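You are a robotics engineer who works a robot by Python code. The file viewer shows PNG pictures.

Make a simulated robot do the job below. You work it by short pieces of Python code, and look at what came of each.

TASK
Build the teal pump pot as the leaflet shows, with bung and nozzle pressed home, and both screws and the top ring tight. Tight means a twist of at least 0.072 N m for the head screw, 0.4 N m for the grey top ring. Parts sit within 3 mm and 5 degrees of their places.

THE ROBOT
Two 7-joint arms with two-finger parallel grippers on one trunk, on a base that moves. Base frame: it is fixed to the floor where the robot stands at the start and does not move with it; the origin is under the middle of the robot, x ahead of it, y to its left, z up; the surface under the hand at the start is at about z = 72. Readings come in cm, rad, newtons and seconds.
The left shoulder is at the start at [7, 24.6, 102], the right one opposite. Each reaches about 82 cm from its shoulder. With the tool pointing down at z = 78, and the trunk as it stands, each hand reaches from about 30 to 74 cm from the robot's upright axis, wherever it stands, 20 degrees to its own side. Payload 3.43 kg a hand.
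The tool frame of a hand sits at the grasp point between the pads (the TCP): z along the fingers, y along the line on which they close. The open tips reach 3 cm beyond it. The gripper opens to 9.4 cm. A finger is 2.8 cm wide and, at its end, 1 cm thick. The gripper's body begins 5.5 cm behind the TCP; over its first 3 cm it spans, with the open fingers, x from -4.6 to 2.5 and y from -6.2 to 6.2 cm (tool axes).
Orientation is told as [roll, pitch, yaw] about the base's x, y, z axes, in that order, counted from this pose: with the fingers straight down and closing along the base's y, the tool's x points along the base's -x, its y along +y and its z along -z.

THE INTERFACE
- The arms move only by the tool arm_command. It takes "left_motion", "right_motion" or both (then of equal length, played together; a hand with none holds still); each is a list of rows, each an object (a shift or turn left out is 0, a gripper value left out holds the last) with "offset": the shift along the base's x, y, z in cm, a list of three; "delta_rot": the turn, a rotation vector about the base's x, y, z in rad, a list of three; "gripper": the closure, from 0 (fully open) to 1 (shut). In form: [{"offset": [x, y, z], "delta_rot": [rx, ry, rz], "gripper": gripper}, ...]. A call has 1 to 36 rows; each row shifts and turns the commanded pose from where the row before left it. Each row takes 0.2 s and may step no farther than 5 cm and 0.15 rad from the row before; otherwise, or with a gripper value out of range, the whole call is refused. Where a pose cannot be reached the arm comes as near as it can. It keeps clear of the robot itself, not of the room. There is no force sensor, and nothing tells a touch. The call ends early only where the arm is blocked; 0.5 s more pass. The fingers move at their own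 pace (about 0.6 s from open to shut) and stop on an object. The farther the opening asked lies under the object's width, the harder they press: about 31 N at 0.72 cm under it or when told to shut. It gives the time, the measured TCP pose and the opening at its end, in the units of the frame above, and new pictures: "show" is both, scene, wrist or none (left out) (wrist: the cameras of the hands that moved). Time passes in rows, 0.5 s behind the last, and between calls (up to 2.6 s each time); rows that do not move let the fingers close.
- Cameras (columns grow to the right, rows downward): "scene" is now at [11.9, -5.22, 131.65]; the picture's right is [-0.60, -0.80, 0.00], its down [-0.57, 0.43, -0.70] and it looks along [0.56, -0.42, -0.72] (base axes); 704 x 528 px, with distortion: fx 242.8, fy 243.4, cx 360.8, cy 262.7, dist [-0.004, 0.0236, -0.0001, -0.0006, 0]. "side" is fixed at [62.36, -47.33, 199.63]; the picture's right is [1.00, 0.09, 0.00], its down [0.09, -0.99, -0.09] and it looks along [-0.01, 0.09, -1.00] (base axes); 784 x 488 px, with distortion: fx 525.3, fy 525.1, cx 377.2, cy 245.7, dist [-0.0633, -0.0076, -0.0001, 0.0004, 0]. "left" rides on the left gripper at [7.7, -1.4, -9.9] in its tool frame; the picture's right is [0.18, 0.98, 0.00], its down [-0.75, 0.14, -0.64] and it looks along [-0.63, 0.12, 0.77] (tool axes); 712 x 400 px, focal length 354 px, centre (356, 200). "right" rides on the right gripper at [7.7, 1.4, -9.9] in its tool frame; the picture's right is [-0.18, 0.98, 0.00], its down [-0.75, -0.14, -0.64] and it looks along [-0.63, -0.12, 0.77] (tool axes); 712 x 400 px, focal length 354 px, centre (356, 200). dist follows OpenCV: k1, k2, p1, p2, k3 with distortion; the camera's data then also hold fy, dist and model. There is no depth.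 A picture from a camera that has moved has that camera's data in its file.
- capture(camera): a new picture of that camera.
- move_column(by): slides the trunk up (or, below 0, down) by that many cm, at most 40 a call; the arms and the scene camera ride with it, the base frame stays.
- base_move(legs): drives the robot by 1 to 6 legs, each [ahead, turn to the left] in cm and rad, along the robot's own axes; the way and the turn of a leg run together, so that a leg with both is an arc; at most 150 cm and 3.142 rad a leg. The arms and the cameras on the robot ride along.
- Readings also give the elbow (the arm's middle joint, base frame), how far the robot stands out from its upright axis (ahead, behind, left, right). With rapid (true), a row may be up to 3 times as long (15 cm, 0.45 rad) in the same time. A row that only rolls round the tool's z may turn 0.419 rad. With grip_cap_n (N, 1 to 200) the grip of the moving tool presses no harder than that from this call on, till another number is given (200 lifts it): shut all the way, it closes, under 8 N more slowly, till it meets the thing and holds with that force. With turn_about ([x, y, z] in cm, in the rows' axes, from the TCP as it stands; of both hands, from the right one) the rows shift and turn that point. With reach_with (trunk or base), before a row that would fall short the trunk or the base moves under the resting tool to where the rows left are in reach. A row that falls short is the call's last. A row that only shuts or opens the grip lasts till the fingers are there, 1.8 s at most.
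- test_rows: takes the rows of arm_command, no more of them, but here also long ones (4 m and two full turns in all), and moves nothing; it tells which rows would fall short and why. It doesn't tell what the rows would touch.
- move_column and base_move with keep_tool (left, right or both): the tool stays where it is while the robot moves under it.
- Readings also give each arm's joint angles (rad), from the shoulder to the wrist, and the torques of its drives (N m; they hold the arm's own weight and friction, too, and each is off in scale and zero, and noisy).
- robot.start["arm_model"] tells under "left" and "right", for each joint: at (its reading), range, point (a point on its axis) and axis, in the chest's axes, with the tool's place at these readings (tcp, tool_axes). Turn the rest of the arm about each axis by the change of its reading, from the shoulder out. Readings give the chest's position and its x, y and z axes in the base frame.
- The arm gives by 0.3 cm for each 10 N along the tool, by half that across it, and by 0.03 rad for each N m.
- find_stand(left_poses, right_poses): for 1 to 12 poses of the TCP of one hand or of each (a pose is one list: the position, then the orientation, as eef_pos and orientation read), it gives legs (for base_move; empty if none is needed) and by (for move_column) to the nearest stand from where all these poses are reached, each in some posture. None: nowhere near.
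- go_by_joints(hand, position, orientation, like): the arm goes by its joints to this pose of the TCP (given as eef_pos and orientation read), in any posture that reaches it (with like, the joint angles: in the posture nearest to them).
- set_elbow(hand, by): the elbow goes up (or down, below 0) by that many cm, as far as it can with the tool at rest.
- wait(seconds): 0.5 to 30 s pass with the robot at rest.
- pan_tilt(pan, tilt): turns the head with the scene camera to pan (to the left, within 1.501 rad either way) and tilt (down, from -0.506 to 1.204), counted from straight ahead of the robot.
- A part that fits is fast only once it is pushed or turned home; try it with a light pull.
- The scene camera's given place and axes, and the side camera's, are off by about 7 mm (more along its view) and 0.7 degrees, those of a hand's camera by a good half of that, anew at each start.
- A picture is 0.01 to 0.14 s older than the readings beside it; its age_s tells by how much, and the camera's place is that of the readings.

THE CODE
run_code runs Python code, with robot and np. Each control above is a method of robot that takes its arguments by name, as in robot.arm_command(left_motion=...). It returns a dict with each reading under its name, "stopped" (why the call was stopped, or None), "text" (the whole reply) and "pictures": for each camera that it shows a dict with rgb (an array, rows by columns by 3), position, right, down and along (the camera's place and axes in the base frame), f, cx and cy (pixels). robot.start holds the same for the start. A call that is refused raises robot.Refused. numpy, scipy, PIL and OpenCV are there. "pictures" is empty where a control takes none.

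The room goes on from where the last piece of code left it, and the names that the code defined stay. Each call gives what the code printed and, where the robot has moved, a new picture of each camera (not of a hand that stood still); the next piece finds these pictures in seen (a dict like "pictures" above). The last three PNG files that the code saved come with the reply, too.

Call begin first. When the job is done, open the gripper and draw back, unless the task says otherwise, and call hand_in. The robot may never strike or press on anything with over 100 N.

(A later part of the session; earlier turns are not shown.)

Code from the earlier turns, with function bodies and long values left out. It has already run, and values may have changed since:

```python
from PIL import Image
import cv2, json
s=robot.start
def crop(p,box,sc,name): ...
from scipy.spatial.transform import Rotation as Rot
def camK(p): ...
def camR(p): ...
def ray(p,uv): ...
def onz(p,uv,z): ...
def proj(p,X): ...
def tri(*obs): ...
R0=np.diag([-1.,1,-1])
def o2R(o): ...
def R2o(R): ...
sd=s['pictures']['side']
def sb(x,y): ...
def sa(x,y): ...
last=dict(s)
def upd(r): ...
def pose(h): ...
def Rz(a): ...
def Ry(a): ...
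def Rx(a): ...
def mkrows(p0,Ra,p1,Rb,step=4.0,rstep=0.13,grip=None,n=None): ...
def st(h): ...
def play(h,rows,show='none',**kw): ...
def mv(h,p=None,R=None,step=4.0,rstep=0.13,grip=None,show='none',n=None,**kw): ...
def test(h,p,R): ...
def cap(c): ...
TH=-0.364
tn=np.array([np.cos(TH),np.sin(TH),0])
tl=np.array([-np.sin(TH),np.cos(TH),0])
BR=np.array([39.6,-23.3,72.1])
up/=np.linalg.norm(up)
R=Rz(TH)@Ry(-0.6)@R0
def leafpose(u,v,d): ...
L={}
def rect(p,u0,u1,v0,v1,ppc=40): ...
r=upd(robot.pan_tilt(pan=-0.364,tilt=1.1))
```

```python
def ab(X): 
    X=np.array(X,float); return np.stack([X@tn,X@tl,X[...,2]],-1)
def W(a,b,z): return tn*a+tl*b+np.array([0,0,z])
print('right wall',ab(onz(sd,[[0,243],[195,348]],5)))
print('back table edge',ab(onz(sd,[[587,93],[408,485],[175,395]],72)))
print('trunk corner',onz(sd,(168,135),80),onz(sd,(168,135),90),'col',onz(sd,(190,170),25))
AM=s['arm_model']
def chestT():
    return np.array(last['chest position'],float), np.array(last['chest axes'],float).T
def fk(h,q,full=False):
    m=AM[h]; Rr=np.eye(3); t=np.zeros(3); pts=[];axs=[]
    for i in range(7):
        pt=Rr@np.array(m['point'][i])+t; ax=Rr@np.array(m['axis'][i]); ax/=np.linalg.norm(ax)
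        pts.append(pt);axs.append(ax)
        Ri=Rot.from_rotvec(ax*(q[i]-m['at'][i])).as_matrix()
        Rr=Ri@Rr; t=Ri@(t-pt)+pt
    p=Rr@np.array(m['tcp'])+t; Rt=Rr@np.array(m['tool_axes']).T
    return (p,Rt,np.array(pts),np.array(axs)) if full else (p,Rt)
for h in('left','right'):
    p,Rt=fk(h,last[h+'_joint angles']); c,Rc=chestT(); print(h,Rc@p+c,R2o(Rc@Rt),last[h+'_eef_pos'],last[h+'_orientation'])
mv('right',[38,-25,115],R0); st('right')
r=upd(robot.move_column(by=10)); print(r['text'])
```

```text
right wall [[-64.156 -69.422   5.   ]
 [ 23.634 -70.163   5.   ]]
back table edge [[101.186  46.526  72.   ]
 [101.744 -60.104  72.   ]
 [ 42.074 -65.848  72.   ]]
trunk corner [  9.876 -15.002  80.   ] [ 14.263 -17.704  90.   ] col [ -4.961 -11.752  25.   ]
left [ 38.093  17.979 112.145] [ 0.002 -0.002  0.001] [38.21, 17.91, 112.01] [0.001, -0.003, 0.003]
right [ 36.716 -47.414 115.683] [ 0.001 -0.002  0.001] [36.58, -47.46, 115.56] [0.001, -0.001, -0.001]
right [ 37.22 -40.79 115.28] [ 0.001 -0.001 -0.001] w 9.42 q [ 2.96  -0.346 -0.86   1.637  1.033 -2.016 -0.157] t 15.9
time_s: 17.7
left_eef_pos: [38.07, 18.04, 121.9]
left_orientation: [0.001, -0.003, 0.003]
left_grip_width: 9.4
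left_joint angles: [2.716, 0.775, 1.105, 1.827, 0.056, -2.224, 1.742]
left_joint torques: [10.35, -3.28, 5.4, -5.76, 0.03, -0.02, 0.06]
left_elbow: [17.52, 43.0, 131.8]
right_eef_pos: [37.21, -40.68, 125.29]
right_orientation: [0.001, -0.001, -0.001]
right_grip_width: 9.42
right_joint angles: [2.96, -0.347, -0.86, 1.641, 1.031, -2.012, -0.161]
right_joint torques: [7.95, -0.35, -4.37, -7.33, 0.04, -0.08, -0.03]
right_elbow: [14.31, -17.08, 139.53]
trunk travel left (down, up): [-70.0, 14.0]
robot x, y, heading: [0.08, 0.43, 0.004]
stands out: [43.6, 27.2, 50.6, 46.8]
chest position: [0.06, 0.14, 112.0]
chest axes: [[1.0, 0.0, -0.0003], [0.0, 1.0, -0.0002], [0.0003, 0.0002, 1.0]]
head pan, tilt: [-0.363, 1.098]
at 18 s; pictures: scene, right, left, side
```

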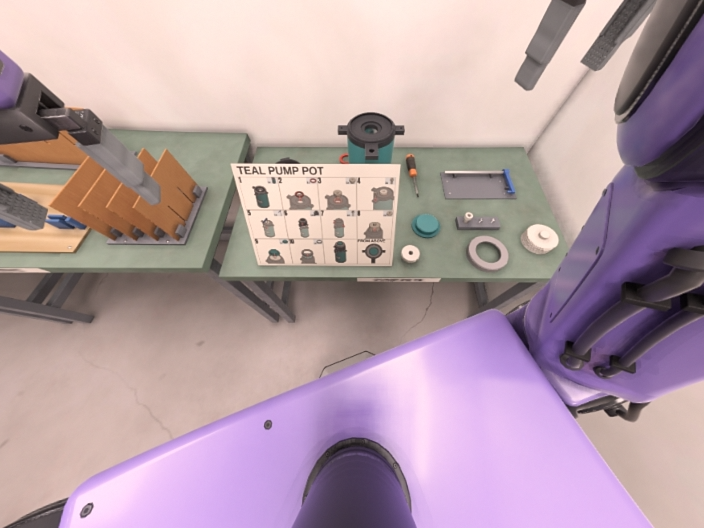

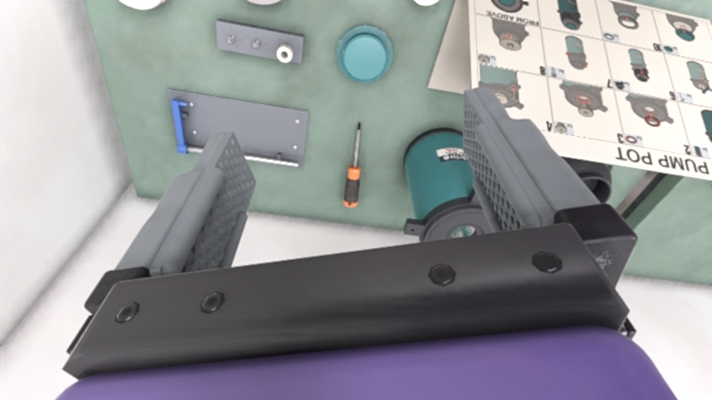

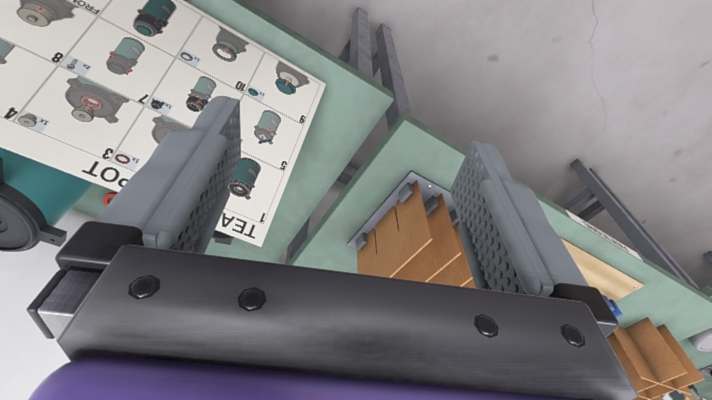

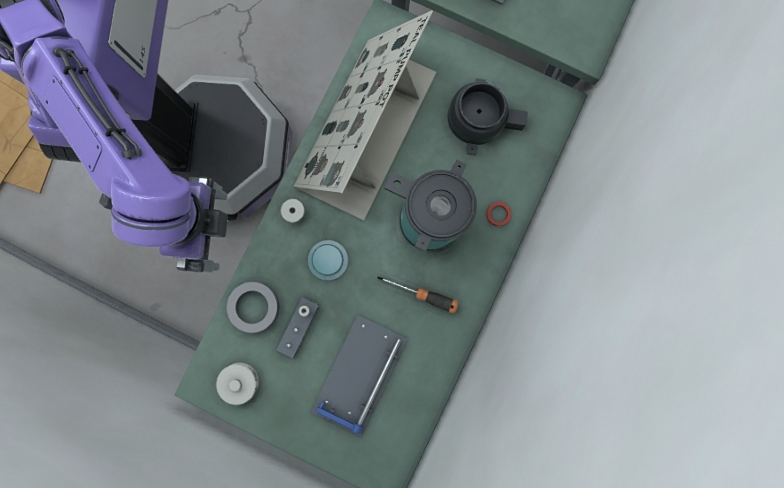

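```python
KEYS=('time_s','left_','right_','trunk travel','robot x','stands out','chest','head pan','at ')
def upd(r):
    for k,v in r.items():
        if k not in('pictures',): last[k]=v
    if r.get('stopped'): print('STOPPED:',r['stopped'])
    for l in r['text'].split('\n'):
        if l.strip() and not l.startswith(KEYS): print('>>',l)
    return r
r=upd(robot.base_move(legs=[[0,-0.42],[22,0],[0,0.056]])); print(r['text'])
upd(robot.pan_tilt(pan=0,tilt=0.9));
```

```text
time_s: 21.6
left_eef_pos: [62.19, -6.05, 122.04]
left_orientation: [0.001, -0.003, -0.366]
left_grip_width: 9.4
left_joint angles: [2.719, 0.773, 1.101, 1.827, 0.058, -2.225, 1.74]
left_joint torques: [10.14, -2.29, 5.6, -5.78, -0.03, 0.04, 0.05]
left_elbow: [51.63, 24.81, 131.98]
right_eef_pos: [40.36, -60.41, 125.37]
right_orientation: [-0.001, 0.001, -0.369]
right_grip_width: 9.42
right_joint angles: [2.96, -0.344, -0.859, 1.637, 1.031, -2.014, -0.157]
right_joint torques: [7.33, -0.38, -4.73, -7.34, -0.07, -0.08, -0.02]
right_elbow: [27.01, -29.96, 139.18]
trunk travel left (down, up): [-70.0, 14.0]
robot x, y, heading: [20.31, -9.2, -0.369]
stands out: [43.6, 27.2, 50.7, 46.8]
chest position: [20.44, -9.11, 111.87]
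chest axes: [[0.933, -0.36, -0.0004], [0.36, 0.933, -0.0007], [0.0007, 0.0005, 1.0]]
head pan, tilt: [-0.363, 1.098]
at 23 s; pictures: scene, right, left, side
```

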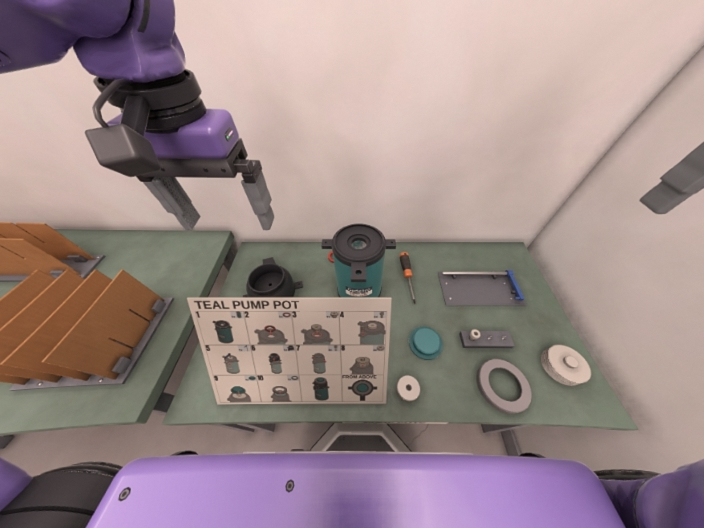

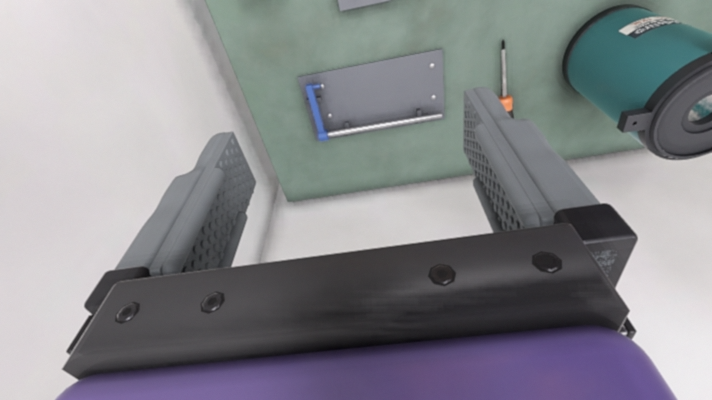

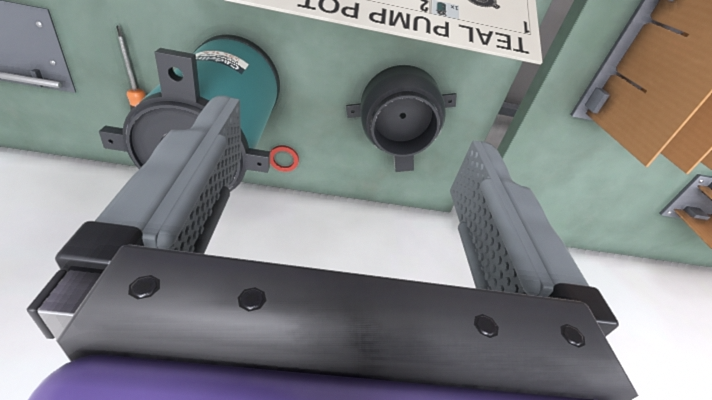

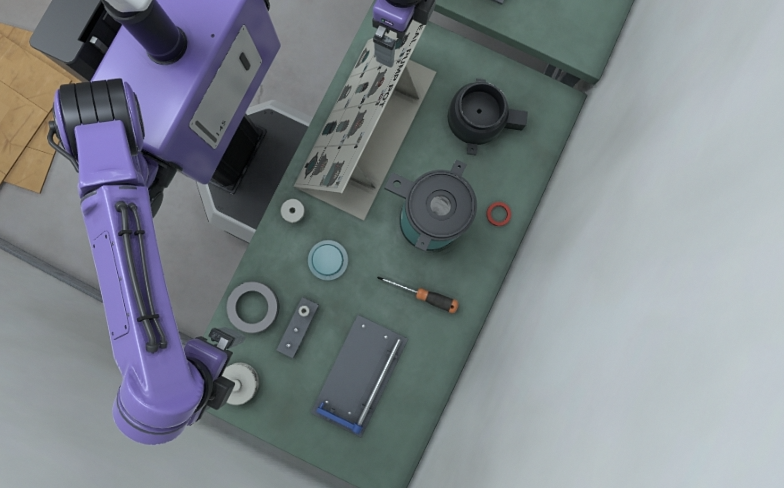

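```python
sd2=seen['side']
def onplane(p,uv,n,d):
    v=ray(p,uv); o=np.array(p['position']); t=(d-o@n)/(v@n); return o+v*t
for a_ in (32,34,36,37.3):
    print(a_,[ab(onplane(sd2,uv,tn,a_)) for uv in[(208,184),(280,38)]])
# same corner before base move (trunk at 112) was at (152,120); at 102 was (168,135)
c,Rc=chestT()
def tochest(p,c,Rc):
    q=dict(p); q['position']=Rc.T@(p['position']-c)
    for k in('right','down','along'): q[k]=Rc.T@p[k]
    return q
print(tri((tochest(sd2,c,Rc),(208,184)),(tochest(sd,np.array([0,0,112.]),np.eye(3)),(152,120)),(tochest(sd,np.array([0,0,102.]),np.eye(3)),(168,135))))
from scipy.optimize import least_squares
def ik(h,p,R,q0,c=None,Rc=None,w=0.02):
    if c is None: c,Rc=chestT()
    pt=Rc.T@(np.array(p)-c); Rt=Rc.T@R; rg=np.array(AM[h]['range'])
    q0=np.clip(np.array(q0,float),rg[:,0]+.03,rg[:,1]-.03)
    def f(q):
        a,b=fk(h,q); return np.r_[a-pt,20*Rot.from_matrix(b@Rt.T).as_rotvec(),w*(q-q0)]
    o=least_squares(f,q0,bounds=(rg[:,0]+.02,rg[:,1]-.02))
    return o.x,np.linalg.norm(o.fun[:6]),ab(Rc@fk(h,o.x,True)[2][3]+c)
def RT(yaw=0,pitch=0,roll=0): return Rz(TH)@Rz(yaw)@Ry(pitch)@Rx(roll)@R0
c30=W(30,-1.2,106)
for h,P in[('left',(93.6,8.3,75)),('left',(77,28,84)),('left',(79,0,100)),('left',(79,8,115)),('right',(79,0,100)),('right',(79,8,115)),('right',(48,-13,77)),('right',(54.6,-56,78)),('right',(88,-19,75))]:
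    for q0 in([2.7,.77,1.1,1.8,0,-2.2,1.7],[1.2,.9,.3,1.2,0,-1.5,0]):
        q0=np.array(q0)
        if h=='right': q0=q0*np.array([1,1,-1,1,-1,1,-1])
        print(h,P,ik(h,W(*P),RT(),q0,c30,Rc))
```

```text
32 [array([ 32.   , -17.137,  88.347]), array([32.   , 18.246, 90.968])]
34 [array([ 34.   , -17.364,  93.508]), array([34.   , 16.378, 96.008])]
36 [array([ 36.   , -17.591,  98.669]), array([ 36.   ,  14.51 , 101.047])]
37.3 [array([ 37.3  , -17.738, 102.024]), array([ 37.3  ,  13.296, 104.323])]
(array([ 11.987, -15.983, -17.903]), [array([-0.5, -0.2]), array([-1. ,  0.5]), array([ 1.4, -0.4])])
left (93.6, 8.3, 75) (array([ 1.631,  0.092,  0.911,  0.811, -0.655, -1.372,  0.979]), np.float64(6.792761221751424e-05), array([ 66.199,  23.597, 105.952]))
left (93.6, 8.3, 75) (array([ 1.775, -0.096,  0.396,  0.811, -0.106, -1.201,  0.75 ]), np.float64(2.9905572156194028e-05), array([ 65.747,  19.374, 109.144]))
left (77, 28, 84) (array([ 2.102,  1.084,  0.867,  1.943, -0.978, -1.52 ,  1.198]), np.float64(4.717277410745122e-05), array([ 51.564,  47.892, 112.208]))
left (77, 28, 84) (array([ 2.569,  0.345,  0.056,  1.943, -0.316, -0.793,  0.488]), np.float64(6.97337523222655e-05), array([ 54.417,  32.984, 127.347]))
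left (79, 0, 100) (array([ 2.222,  0.253,  1.139,  1.504, -0.403, -1.698,  1.578]), np.float64(1.8333765776113106e-05), array([ 60.705,  27.946, 122.411]))
left (79, 0, 100) (array([ 2.547,  0.006,  0.705,  1.504, -0.001, -1.415,  1.177]), np.float64(4.34425490583518e-05), array([ 55.189,  21.583, 128.731]))
left (79, 8, 115) (array([ 2.447,  0.371,  1.147,  1.338, -0.042, -2.144,  1.598]), np.float64(2.026926708958647e-05), array([ 55.969,  31.315, 126.704]))
left (79, 8, 115) (array([ 2.741,  0.142,  0.649,  1.338,  0.259, -1.89 ,  1.192]), np.float64(4.3117270328905136e-05), array([ 50.552,  25.69 , 131.713]))
right (79, 0, 100) (array([ 2.722, -0.381,  0.384,  1.43 ,  0.574, -1.395,  0.836]), np.float64(9.016239349269228e-05), array([ 50.226, -14.093, 129.058]))
right (79, 0, 100) (array([ 2.592, -0.152,  0.619,  1.43 ,  0.183, -1.401,  1.085]), np.float64(4.3213756782480914e-05), array([ 53.781, -19.827, 128.935]))
right (79, 8, 115) (array([ 2.495, -0.381,  0.694,  0.678,  0.593, -2.161,  1.485]), np.float64(0.00041465158620033175), array([ 54.531, -13.381, 125.518]))
right (79, 8, 115) (array([ 2.495, -0.381,  0.694,  0.678,  0.593, -2.162,  1.486]), np.float64(0.00017031035871083446), array([ 54.531, -13.381, 125.517]))
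right (48, -13, 77) (array([ 2.61 , -0.381,  0.737,  2.493,  2.501,  0.232, -1.806]), np.float64(4.628796869608093), array([ 52.075, -13.281, 127.428]))
right (48, -13, 77) (array([ 0.494,  0.621,  1.872,  2.493, -1.045, -2.842,  2.881]), np.float64(4.635967407866551), array([ 49.546, -40.448,  84.251]))
right (54.6, -56, 78) (array([ 2.637,  0.471, -0.924,  2.111,  0.505, -0.458, -1.247]), np.float64(6.210437709426254e-05), array([ 50.326, -41.145, 126.805]))
right (54.6, -56, 78) (array([ 2.854,  0.61 , -0.936,  2.111, -0.153, -0.442, -0.707]), np.float64(9.53749393197828e-05), array([ 44.824, -44.424, 126.961]))
right (88, -19, 75) (array([ 2.035, -0.381, -0.246,  1.323,  0.805, -0.928,  0.061]), np.float64(6.192721644741669e-05), array([ 62.486, -15.85 , 115.599]))
right (88, -19, 75) (array([ 2.047, -0.02 ,  0.182,  1.323,  0.001, -0.865,  0.492]), np.float64(4.476952830161278e-05), array([ 63.945, -24.855, 116.685]))
at 23 s; pictures: none, as the robot has not moved
```

```python
def gj(h,p,R,like):
    r=upd(robot.go_by_joints(hand=h,position=list(map(float,p)),orientation=list(map(float,R2o(R))),like=list(map(float,like)))); st(h); return r
P=W(62,-24,122)
q,e,el=ik('right',P,RT(),[2.7,.6,1.0,1.8,0,-2.2,1.7]); print(q,e,el)
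gj('right',P,RT(),q)
r=upd(robot.base_move(legs=[[8,0]])); print(r['text']); print(ab(last['chest position']))
```

```text
[ 2.765  0.832  0.988  1.786  0.037 -2.265  1.627] 4.450017682141114e-06 [ 38.366 -45.781 131.269]
right [ 49.37 -44.44 122.1 ] [ 0.005  0.003 -0.364] w 9.42 q [ 2.639  0.878  1.148  1.782  0.049 -2.372  1.758] t 26.4
time_s: 28.2
left_eef_pos: [69.58, -8.85, 122.1]
left_orientation: [0.002, -0.003, -0.364]
left_grip_width: 9.4
left_joint angles: [2.719, 0.773, 1.101, 1.827, 0.058, -2.225, 1.74]
left_joint torques: [10.13, -2.63, 5.38, -5.87, -0.2, 0.11, 0.06]
left_elbow: [59.83, 21.74, 132.03]
right_eef_pos: [57.01, -47.3, 122.04]
right_orientation: [0.003, 0.002, -0.36]
right_grip_width: 9.42
right_joint angles: [2.639, 0.878, 1.148, 1.782, 0.049, -2.372, 1.754]
right_joint torques: [9.4, -2.92, 5.21, -4.38, -0.1, 0.09, -0.09]
right_elbow: [28.34, -60.66, 129.45]
trunk travel left (down, up): [-70.0, 14.0]
robot x, y, heading: [27.89, -11.81, -0.364]
stands out: [45.3, 27.2, 50.6, 52.8]
chest position: [27.89, -12.06, 111.92]
chest axes: [[0.9338, -0.3577, 0.0014], [0.3577, 0.9338, 0.0], [-0.0013, 0.0005, 1.0]]
head pan, tilt: [0.0, 0.901]
[ 30.356  -1.341 111.92 ]
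at 28 s; pictures: scene, right, left, side
```

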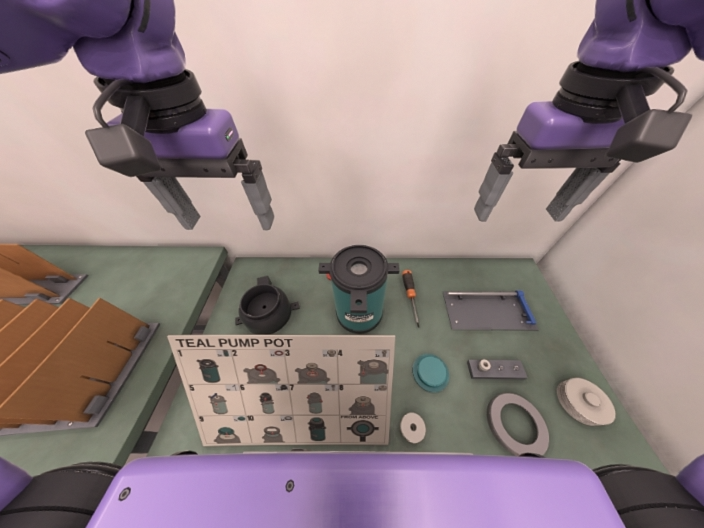

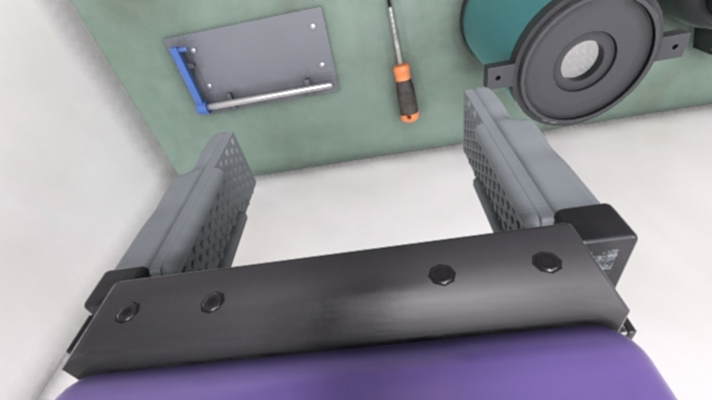

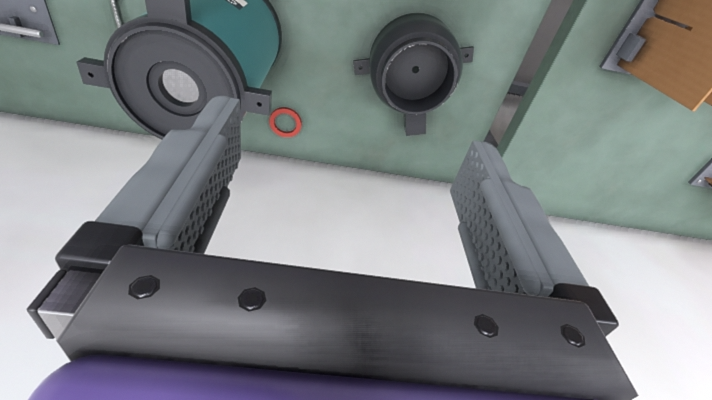

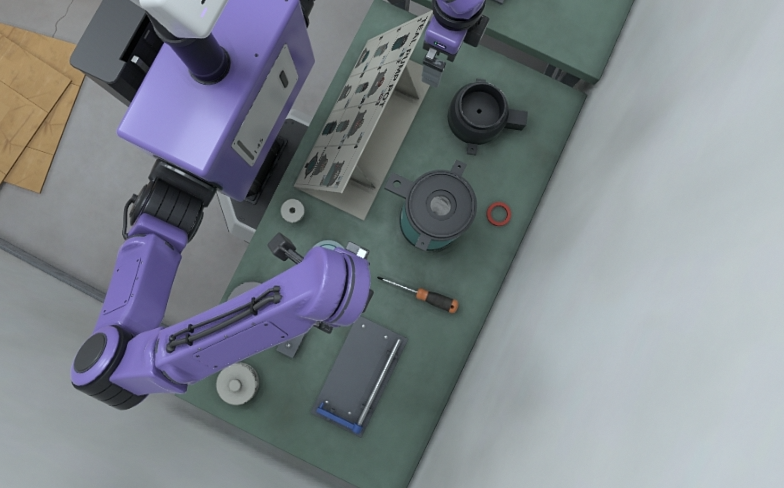

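```python
Q=Rz(TH)   # table->base
def rd(h): return Q.T@np.array(last[h+'_eef_pos'],float), Q.T@o2R(last[h+'_orientation'])
def T(yaw=0,pitch=0,roll=0): return Rz(yaw)@Ry(pitch)@Rx(roll)@R0
def ypr(R): return Rot.from_matrix(R@R0.T).as_euler('xyz')[::-1]
cmd={h:rd(h) for h in('left','right')}
LOG=[]
def res(h):
    p,R=rd(h); return p-cmd[h][0], Rot.from_matrix(R@cmd[h][1].T).as_rotvec()
def st(h):
    p,R=rd(h); e=res(h)
    print(h[0],'cmd',np.round(cmd[h][0],2),'ypr',ypr(cmd[h][1]),'res',np.round(e[0],2),e[1],'w',last[h+'_grip_width'],'q',np.round(last[h+'_joint angles'],2))
def rows_T(p0,Ra,p1,Rb,step=4.0,rstep=0.13,grip=None,n=None):
    return mkrows(Q@p0,Q@Ra,Q@np.array(p1,float),Q@Rb,step,rstep,grip,n)
def apply_rows(h,rows):
    p,R=cmd[h]
    for r in rows:
        p=p+Q.T@np.array(r.get('offset',[0,0,0])); R=Rot.from_rotvec(Q.T@np.array(r.get('delta_rot',[0,0,0]))).as_matrix()@R
    cmd[h]=(p,R)
class Short(Exception): pass
def play(h,rows,**kw):
    for i in range(0,len(rows),36):
        rr=rows[i:i+36]
        r=upd(robot.arm_command(**{h+'_motion':rr},show='none',**kw)); apply_rows(h,rr)
        e=res(h); LOG.append((h,cmd[h],rd(h),last[h+'_joint angles'],last[h+'_joint torques'],last[h+'_grip_width']))
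        if r.get('stopped') or np.linalg.norm(e[0])>1.5 or np.linalg.norm(e[1])>0.08:
            print(r['text']); st(h); cmd[h]=rd(h); raise Short(h)
    return r
def mv(h,p=None,R=None,step=4.0,rstep=0.13,grip=None,n=None,d=None,hold=0,v=True,**kw):
    p0,Ra=cmd[h]
    if p is None:p=p0
    if d is not None:p=np.array(p,float)+d
    if R is None:R=Ra
    r=play(h,rows_T(p0,Ra,p,R,step,rstep,grip,n)+[{'offset':[0,0,0]}]*hold,**kw)
    if v: st(h)
    return r
def test(h,*wps):
    p0,Ra=cmd[h]; rows=[]
    for p,R in wps:
        rows+=rows_T(p0,Ra,p,R,step=15,rstep=0.4); p0,Ra=np.array(p,float),R
    return robot.test_rows(**{h+'_motion':rows})['text']
def gj(h,p,R,like):
    r=upd(robot.go_by_joints(hand=h,position=list(map(float,Q@np.array(p,float))),orientation=list(map(float,R2o(Q@R))),like=list(map(float,like)))); cmd[h]=(np.array(p,float),R); st(h); return r
def ikT(h,p,R,q0=None,dz=0):
    c,Rc=chestT()
    return ik(h,Q@np.array(p,float),Q@R,last[h+'_joint angles'] if q0 is None else q0,c+[0,0,dz],Rc)
def toT(p):
    q=dict(p)
    for k in('position','right','down','along'): q[k]=Q.T@np.array(p[k],float)
    return q
def cap(c):
    r=robot.capture(camera=c); q=toT(r['pictures'][c]); q['cam']=c
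    if c in cmd: q['cmd']=cmd[c]; q['rd']=rd(c)
    return q
def sheet(ims,name,cols=2,sc=1):
    ims=[i['rgb'] if isinstance(i,dict) else i for i in ims]
    h=max(i.shape[0] for i in ims); w=max(i.shape[1] for i in ims)
    S=np.zeros((h*((len(ims)+cols-1)//cols),w*cols,3),'u1')
    for k,i in enumerate(ims): S[k//cols*h:k//cols*h+i.shape[0],k%cols*w:k%cols*w+i.shape[1]]=i
    if sc!=1:S=cv2.resize(S,None,fx=sc,fy=sc,interpolation=cv2.INTER_CUBIC)
    Image.fromarray(S).save(name)
mv('left',[68,26,120],T())
CR=[]
for p,R in [([76,-2,112],T(0.2)),([76,-2,106],T(0.9)),([78,-3,106],T(1.6)),([76,-2,106],T(0.2,0.25)),([74,-3,106],T(-0.6)),([77,-2,106],T(-1.0)),([76,-2,105],T(0.2,-0.2,0.25)),([75,-2,103],T(0.2))]:
    mv('right',p,R); CR.append(cap('right'))
sheet(CR,'a.png')
```

```text
>> left joints allow a turn about the tool's z of: [5.236, -1.396]
l cmd [ 68.  26. 120.] ypr [0. 0. 0.] res [-0.11  0.24 -0.28] [-0.    -0.002  0.   ] w 9.4 q [ 2.8   1.05  0.98  1.92  0.02 -2.39  1.7 ]
>> right joints allow a turn about the tool's z of: [2.269, -5.411]
r cmd [ 76.  -2. 112.] ypr [0.2 0.  0. ] res [ 0.17 -0.02 -0.13] [-0.001  0.002  0.001] w 9.42 q [ 2.22  0.29  1.33  1.52 -0.32 -1.92  1.57]
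>> right joints allow a turn about the tool's z of: [2.967, -4.712]
r cmd [ 76.  -2. 106.] ypr [0.9 0.  0. ] res [ 0.22 -0.1   0.01] [-0.001  0.003  0.003] w 9.42 q [ 1.98  0.34  1.47  1.62 -0.55 -1.95  0.99]
>> right joints allow a turn about the tool's z of: [3.665, -3.84]
r cmd [ 78.  -3. 106.] ypr [1.6 0.  0. ] res [ 0.17 -0.06 -0.05] [-0.002  0.003 -0.002] w 9.42 q [ 1.84  0.35  1.62  1.56 -0.58 -2.12  0.36]
>> right joints allow a turn about the tool's z of: [2.094, -5.236]
r cmd [ 76.  -2. 106.] ypr [0.2  0.25 0.  ] res [ 0.04 -0.01 -0.03] [-0.     0.001 -0.001] w 9.42 q [ 2.13  0.2   1.21  1.4  -0.14 -1.98  1.51]
>> right joints allow a turn about the tool's z of: [1.571, -6.283]
r cmd [ 74.  -3. 106.] ypr [-0.6  0.   0. ] res [ 0.14 -0.03  0.01] [ 0.002 -0.003 -0.004] w 9.42 q [ 2.4   0.28  1.05  1.73 -0.35 -1.54  2.17]
>> right joints allow a turn about the tool's z of: [1.047, -6.283]
r cmd [ 77.  -2. 106.] ypr [-1.  0. -0.] res [0.11 0.03 0.02] [-0.002  0.003 -0.003] w 9.42 q [ 2.42  0.16  0.95  1.58 -0.25 -1.52  2.44]
>> right joints allow a turn about the tool's z of: [2.793, -5.236]
r cmd [ 76.  -2. 105.] ypr [ 0.2  -0.2   0.25] res [-0.08  0.09 -0.09] [ 0.001 -0.002 -0.001] w 9.42 q [ 2.17  0.52  1.25  1.87 -0.75 -1.31  1.39]
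>> right joints allow a turn about the tool's z of: [2.269, -5.411]
r cmd [ 75.  -2. 103.] ypr [ 0.2  0.  -0. ] res [ 0.22  0.08 -0.03] [ 0.005  0.003 -0.   ] w 9.42 q [ 2.21  0.3   1.16  1.69 -0.49 -1.6   1.47]
at 45 s; pictures: scene, right, left, side, a.png
```

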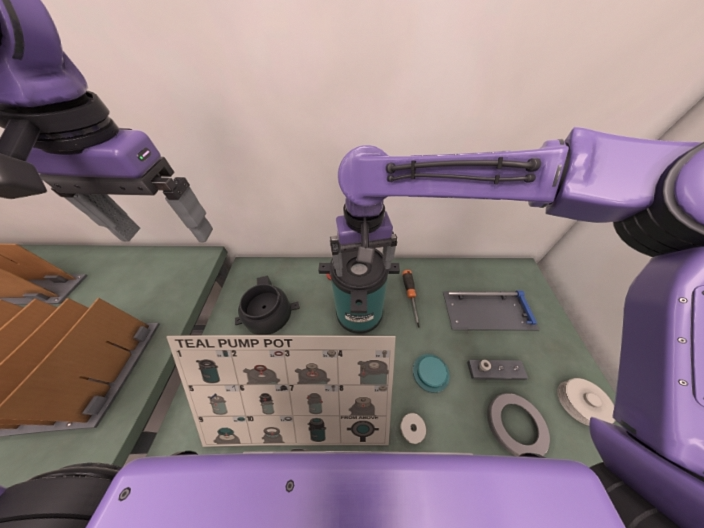

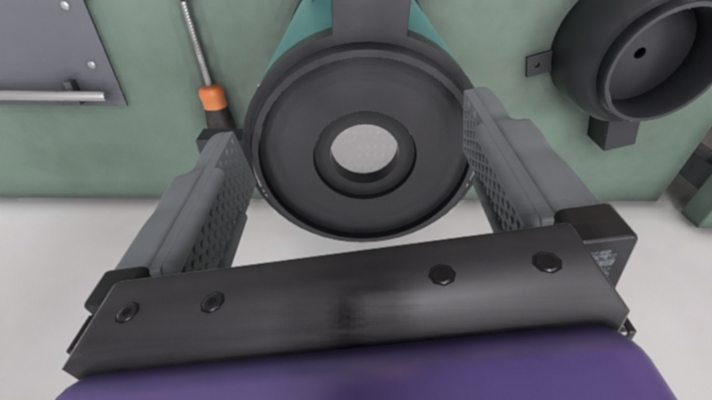

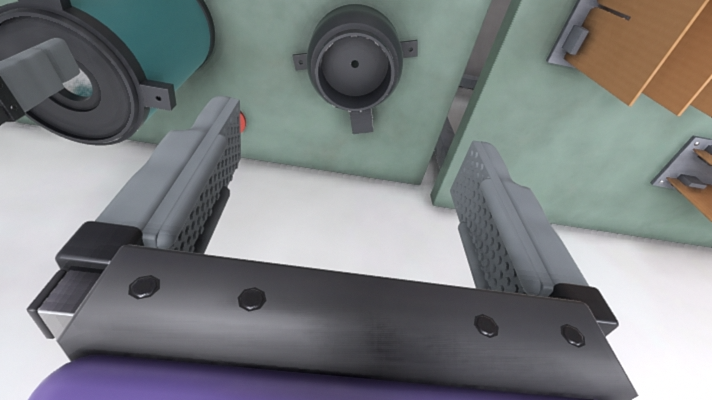

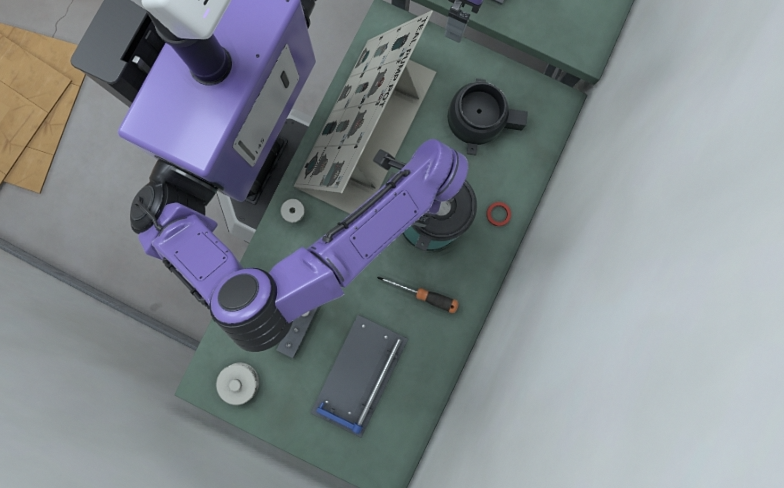

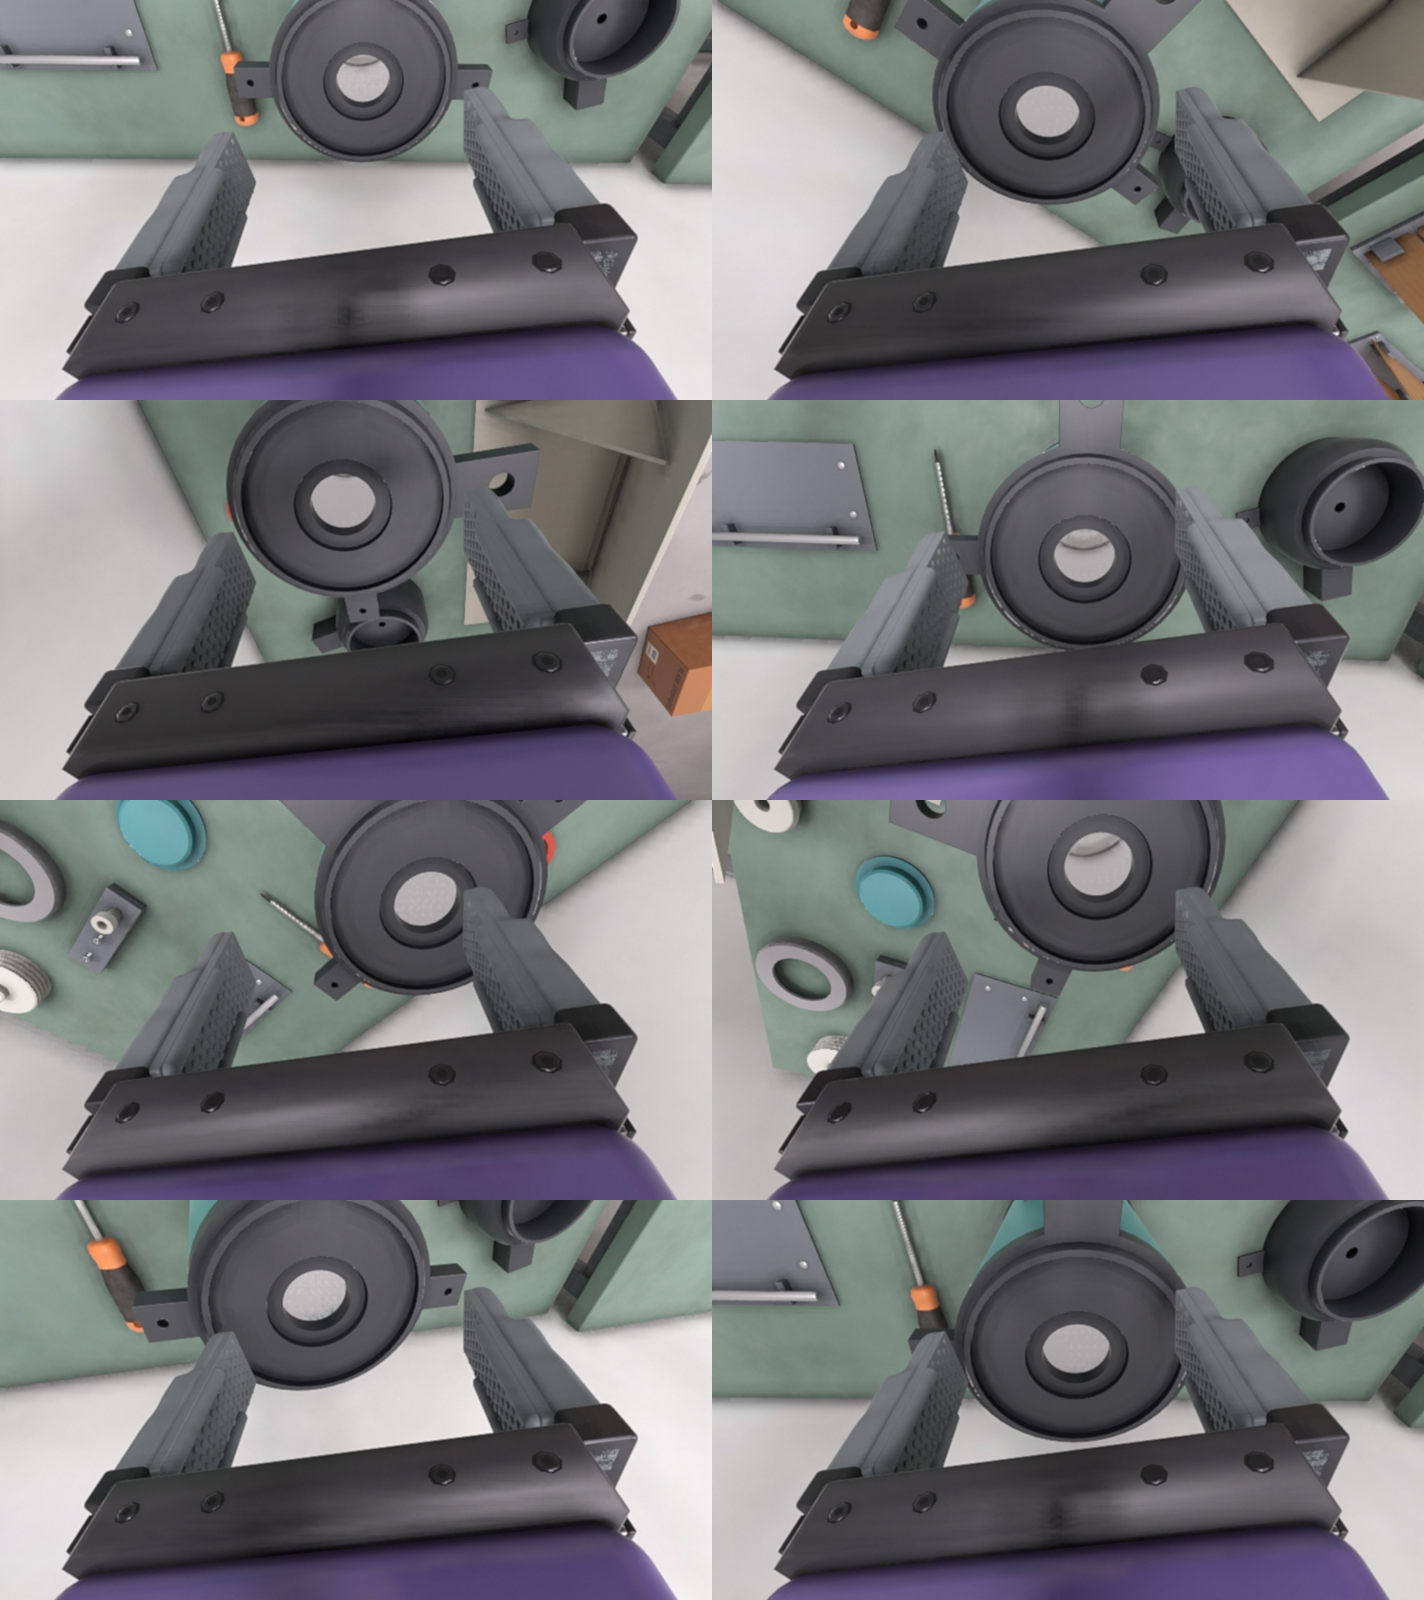

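```python
KEYS=KEYS+('left joints allow','right joints allow')
mv('right',[76,-2,108],T(0.2)); mv('right',[76,-30,106],T(0.2))
C2=[]
for p,R in [([82,-44,90],T(0.2)),([80,-44,88],T(-0.9)),([78,-42,88],T(1.3)),([76,-28,90],T(0.2)),([63,-37,86],T(0.2)),([61,-38,84],T(1.4)),([60,-37,85],T(-1.0)),([58,-40,90],T(0.2,0.2))]:
    mv('right',p,R); C2.append(cap('right')); print(ab(last['right_elbow']))
sheet(C2,'a.png')
```

```text
r cmd [ 76.  -2. 108.] ypr [0.2 0.  0. ] res [ 0.21  0.07 -0.16] [-0.001  0.003  0.002] w 9.42 q [ 2.27  0.27  1.18  1.59 -0.36 -1.72  1.46]
r cmd [ 76. -30. 106.] ypr [0.2 0.  0. ] res [-0.04 -0.08  0.02] [ 0.001 -0.001  0.002] w 9.42 q [ 2.38  1.08  1.01  1.91 -0.52 -1.98  1.18]
r cmd [ 82. -44.  90.] ypr [0.2 0.  0. ] res [ 0.1  -0.15 -0.19] [-0.001  0.004  0.002] w 9.42 q [ 1.99  1.18  0.95  1.57 -0.93 -1.61  0.6 ]
[ 50.078 -52.095 115.89 ]
r cmd [ 80. -44.  88.] ypr [-0.9  0.  -0. ] res [ 0.11 -0.08  0.04] [ 0.001  0.002 -0.002] w 9.42 q [ 2.05  1.22  0.84  1.66 -0.98 -1.53  1.71]
[ 48.659 -52.753 115.75 ]
r cmd [ 78. -42.  88.] ypr [1.3 0.  0. ] res [ 0.03 -0.09  0.09] [ 0.002 -0.001  0.   ] w 9.42 q [ 1.96  1.3   0.99  1.78 -1.03 -1.61 -0.38]
[ 46.991 -53.431 114.28 ]
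r cmd [ 76. -28.  90.] ypr [ 0.2  0.  -0. ] res [0.01 0.04 0.01] [-0.002  0.002 -0.003] w 9.42 q [ 2.07  1.06  0.91  2.   -0.99 -1.52  1.09]
[ 52.525 -49.953 118.38 ]
r cmd [ 63. -37.  86.] ypr [0.2 0.  0. ] res [-0.05  0.03 -0.03] [ 0.003 -0.001  0.   ] w 9.42 q [ 2.13  1.8   0.8   2.39 -1.24 -1.82  1.01]
[ 34.221 -54.658 107.78 ]
r cmd [ 61. -38.  84.] ypr [1.4 0.  0. ] res [ 0.12 -0.12 -0.15] [0.004 0.002 0.   ] w 9.42 q [ 2.12  1.92  0.75  2.41 -1.33 -1.83 -0.25]
[ 31.585 -54.143 105.99 ]
r cmd [ 60. -37.  85.] ypr [-1.  0.  0.] res [-0.01 -0.03 -0.24] [-0.001 -0.001 -0.004] w 9.42 q [ 1.96  1.89  0.92  2.47 -1.31 -1.8   2.19]
[ 31.391 -54.056 107.72 ]
r cmd [ 58. -40.  90.] ypr [0.2 0.2 0. ] res [ 0.06 -0.    0.17] [ 0.007  0.003 -0.001] w 9.42 q [ 1.98  1.89  1.09  2.41 -0.83 -2.25  1.17]
[ 31.981 -54.227 107.88 ]
at 69 s; pictures: scene, right, side, a.png
```

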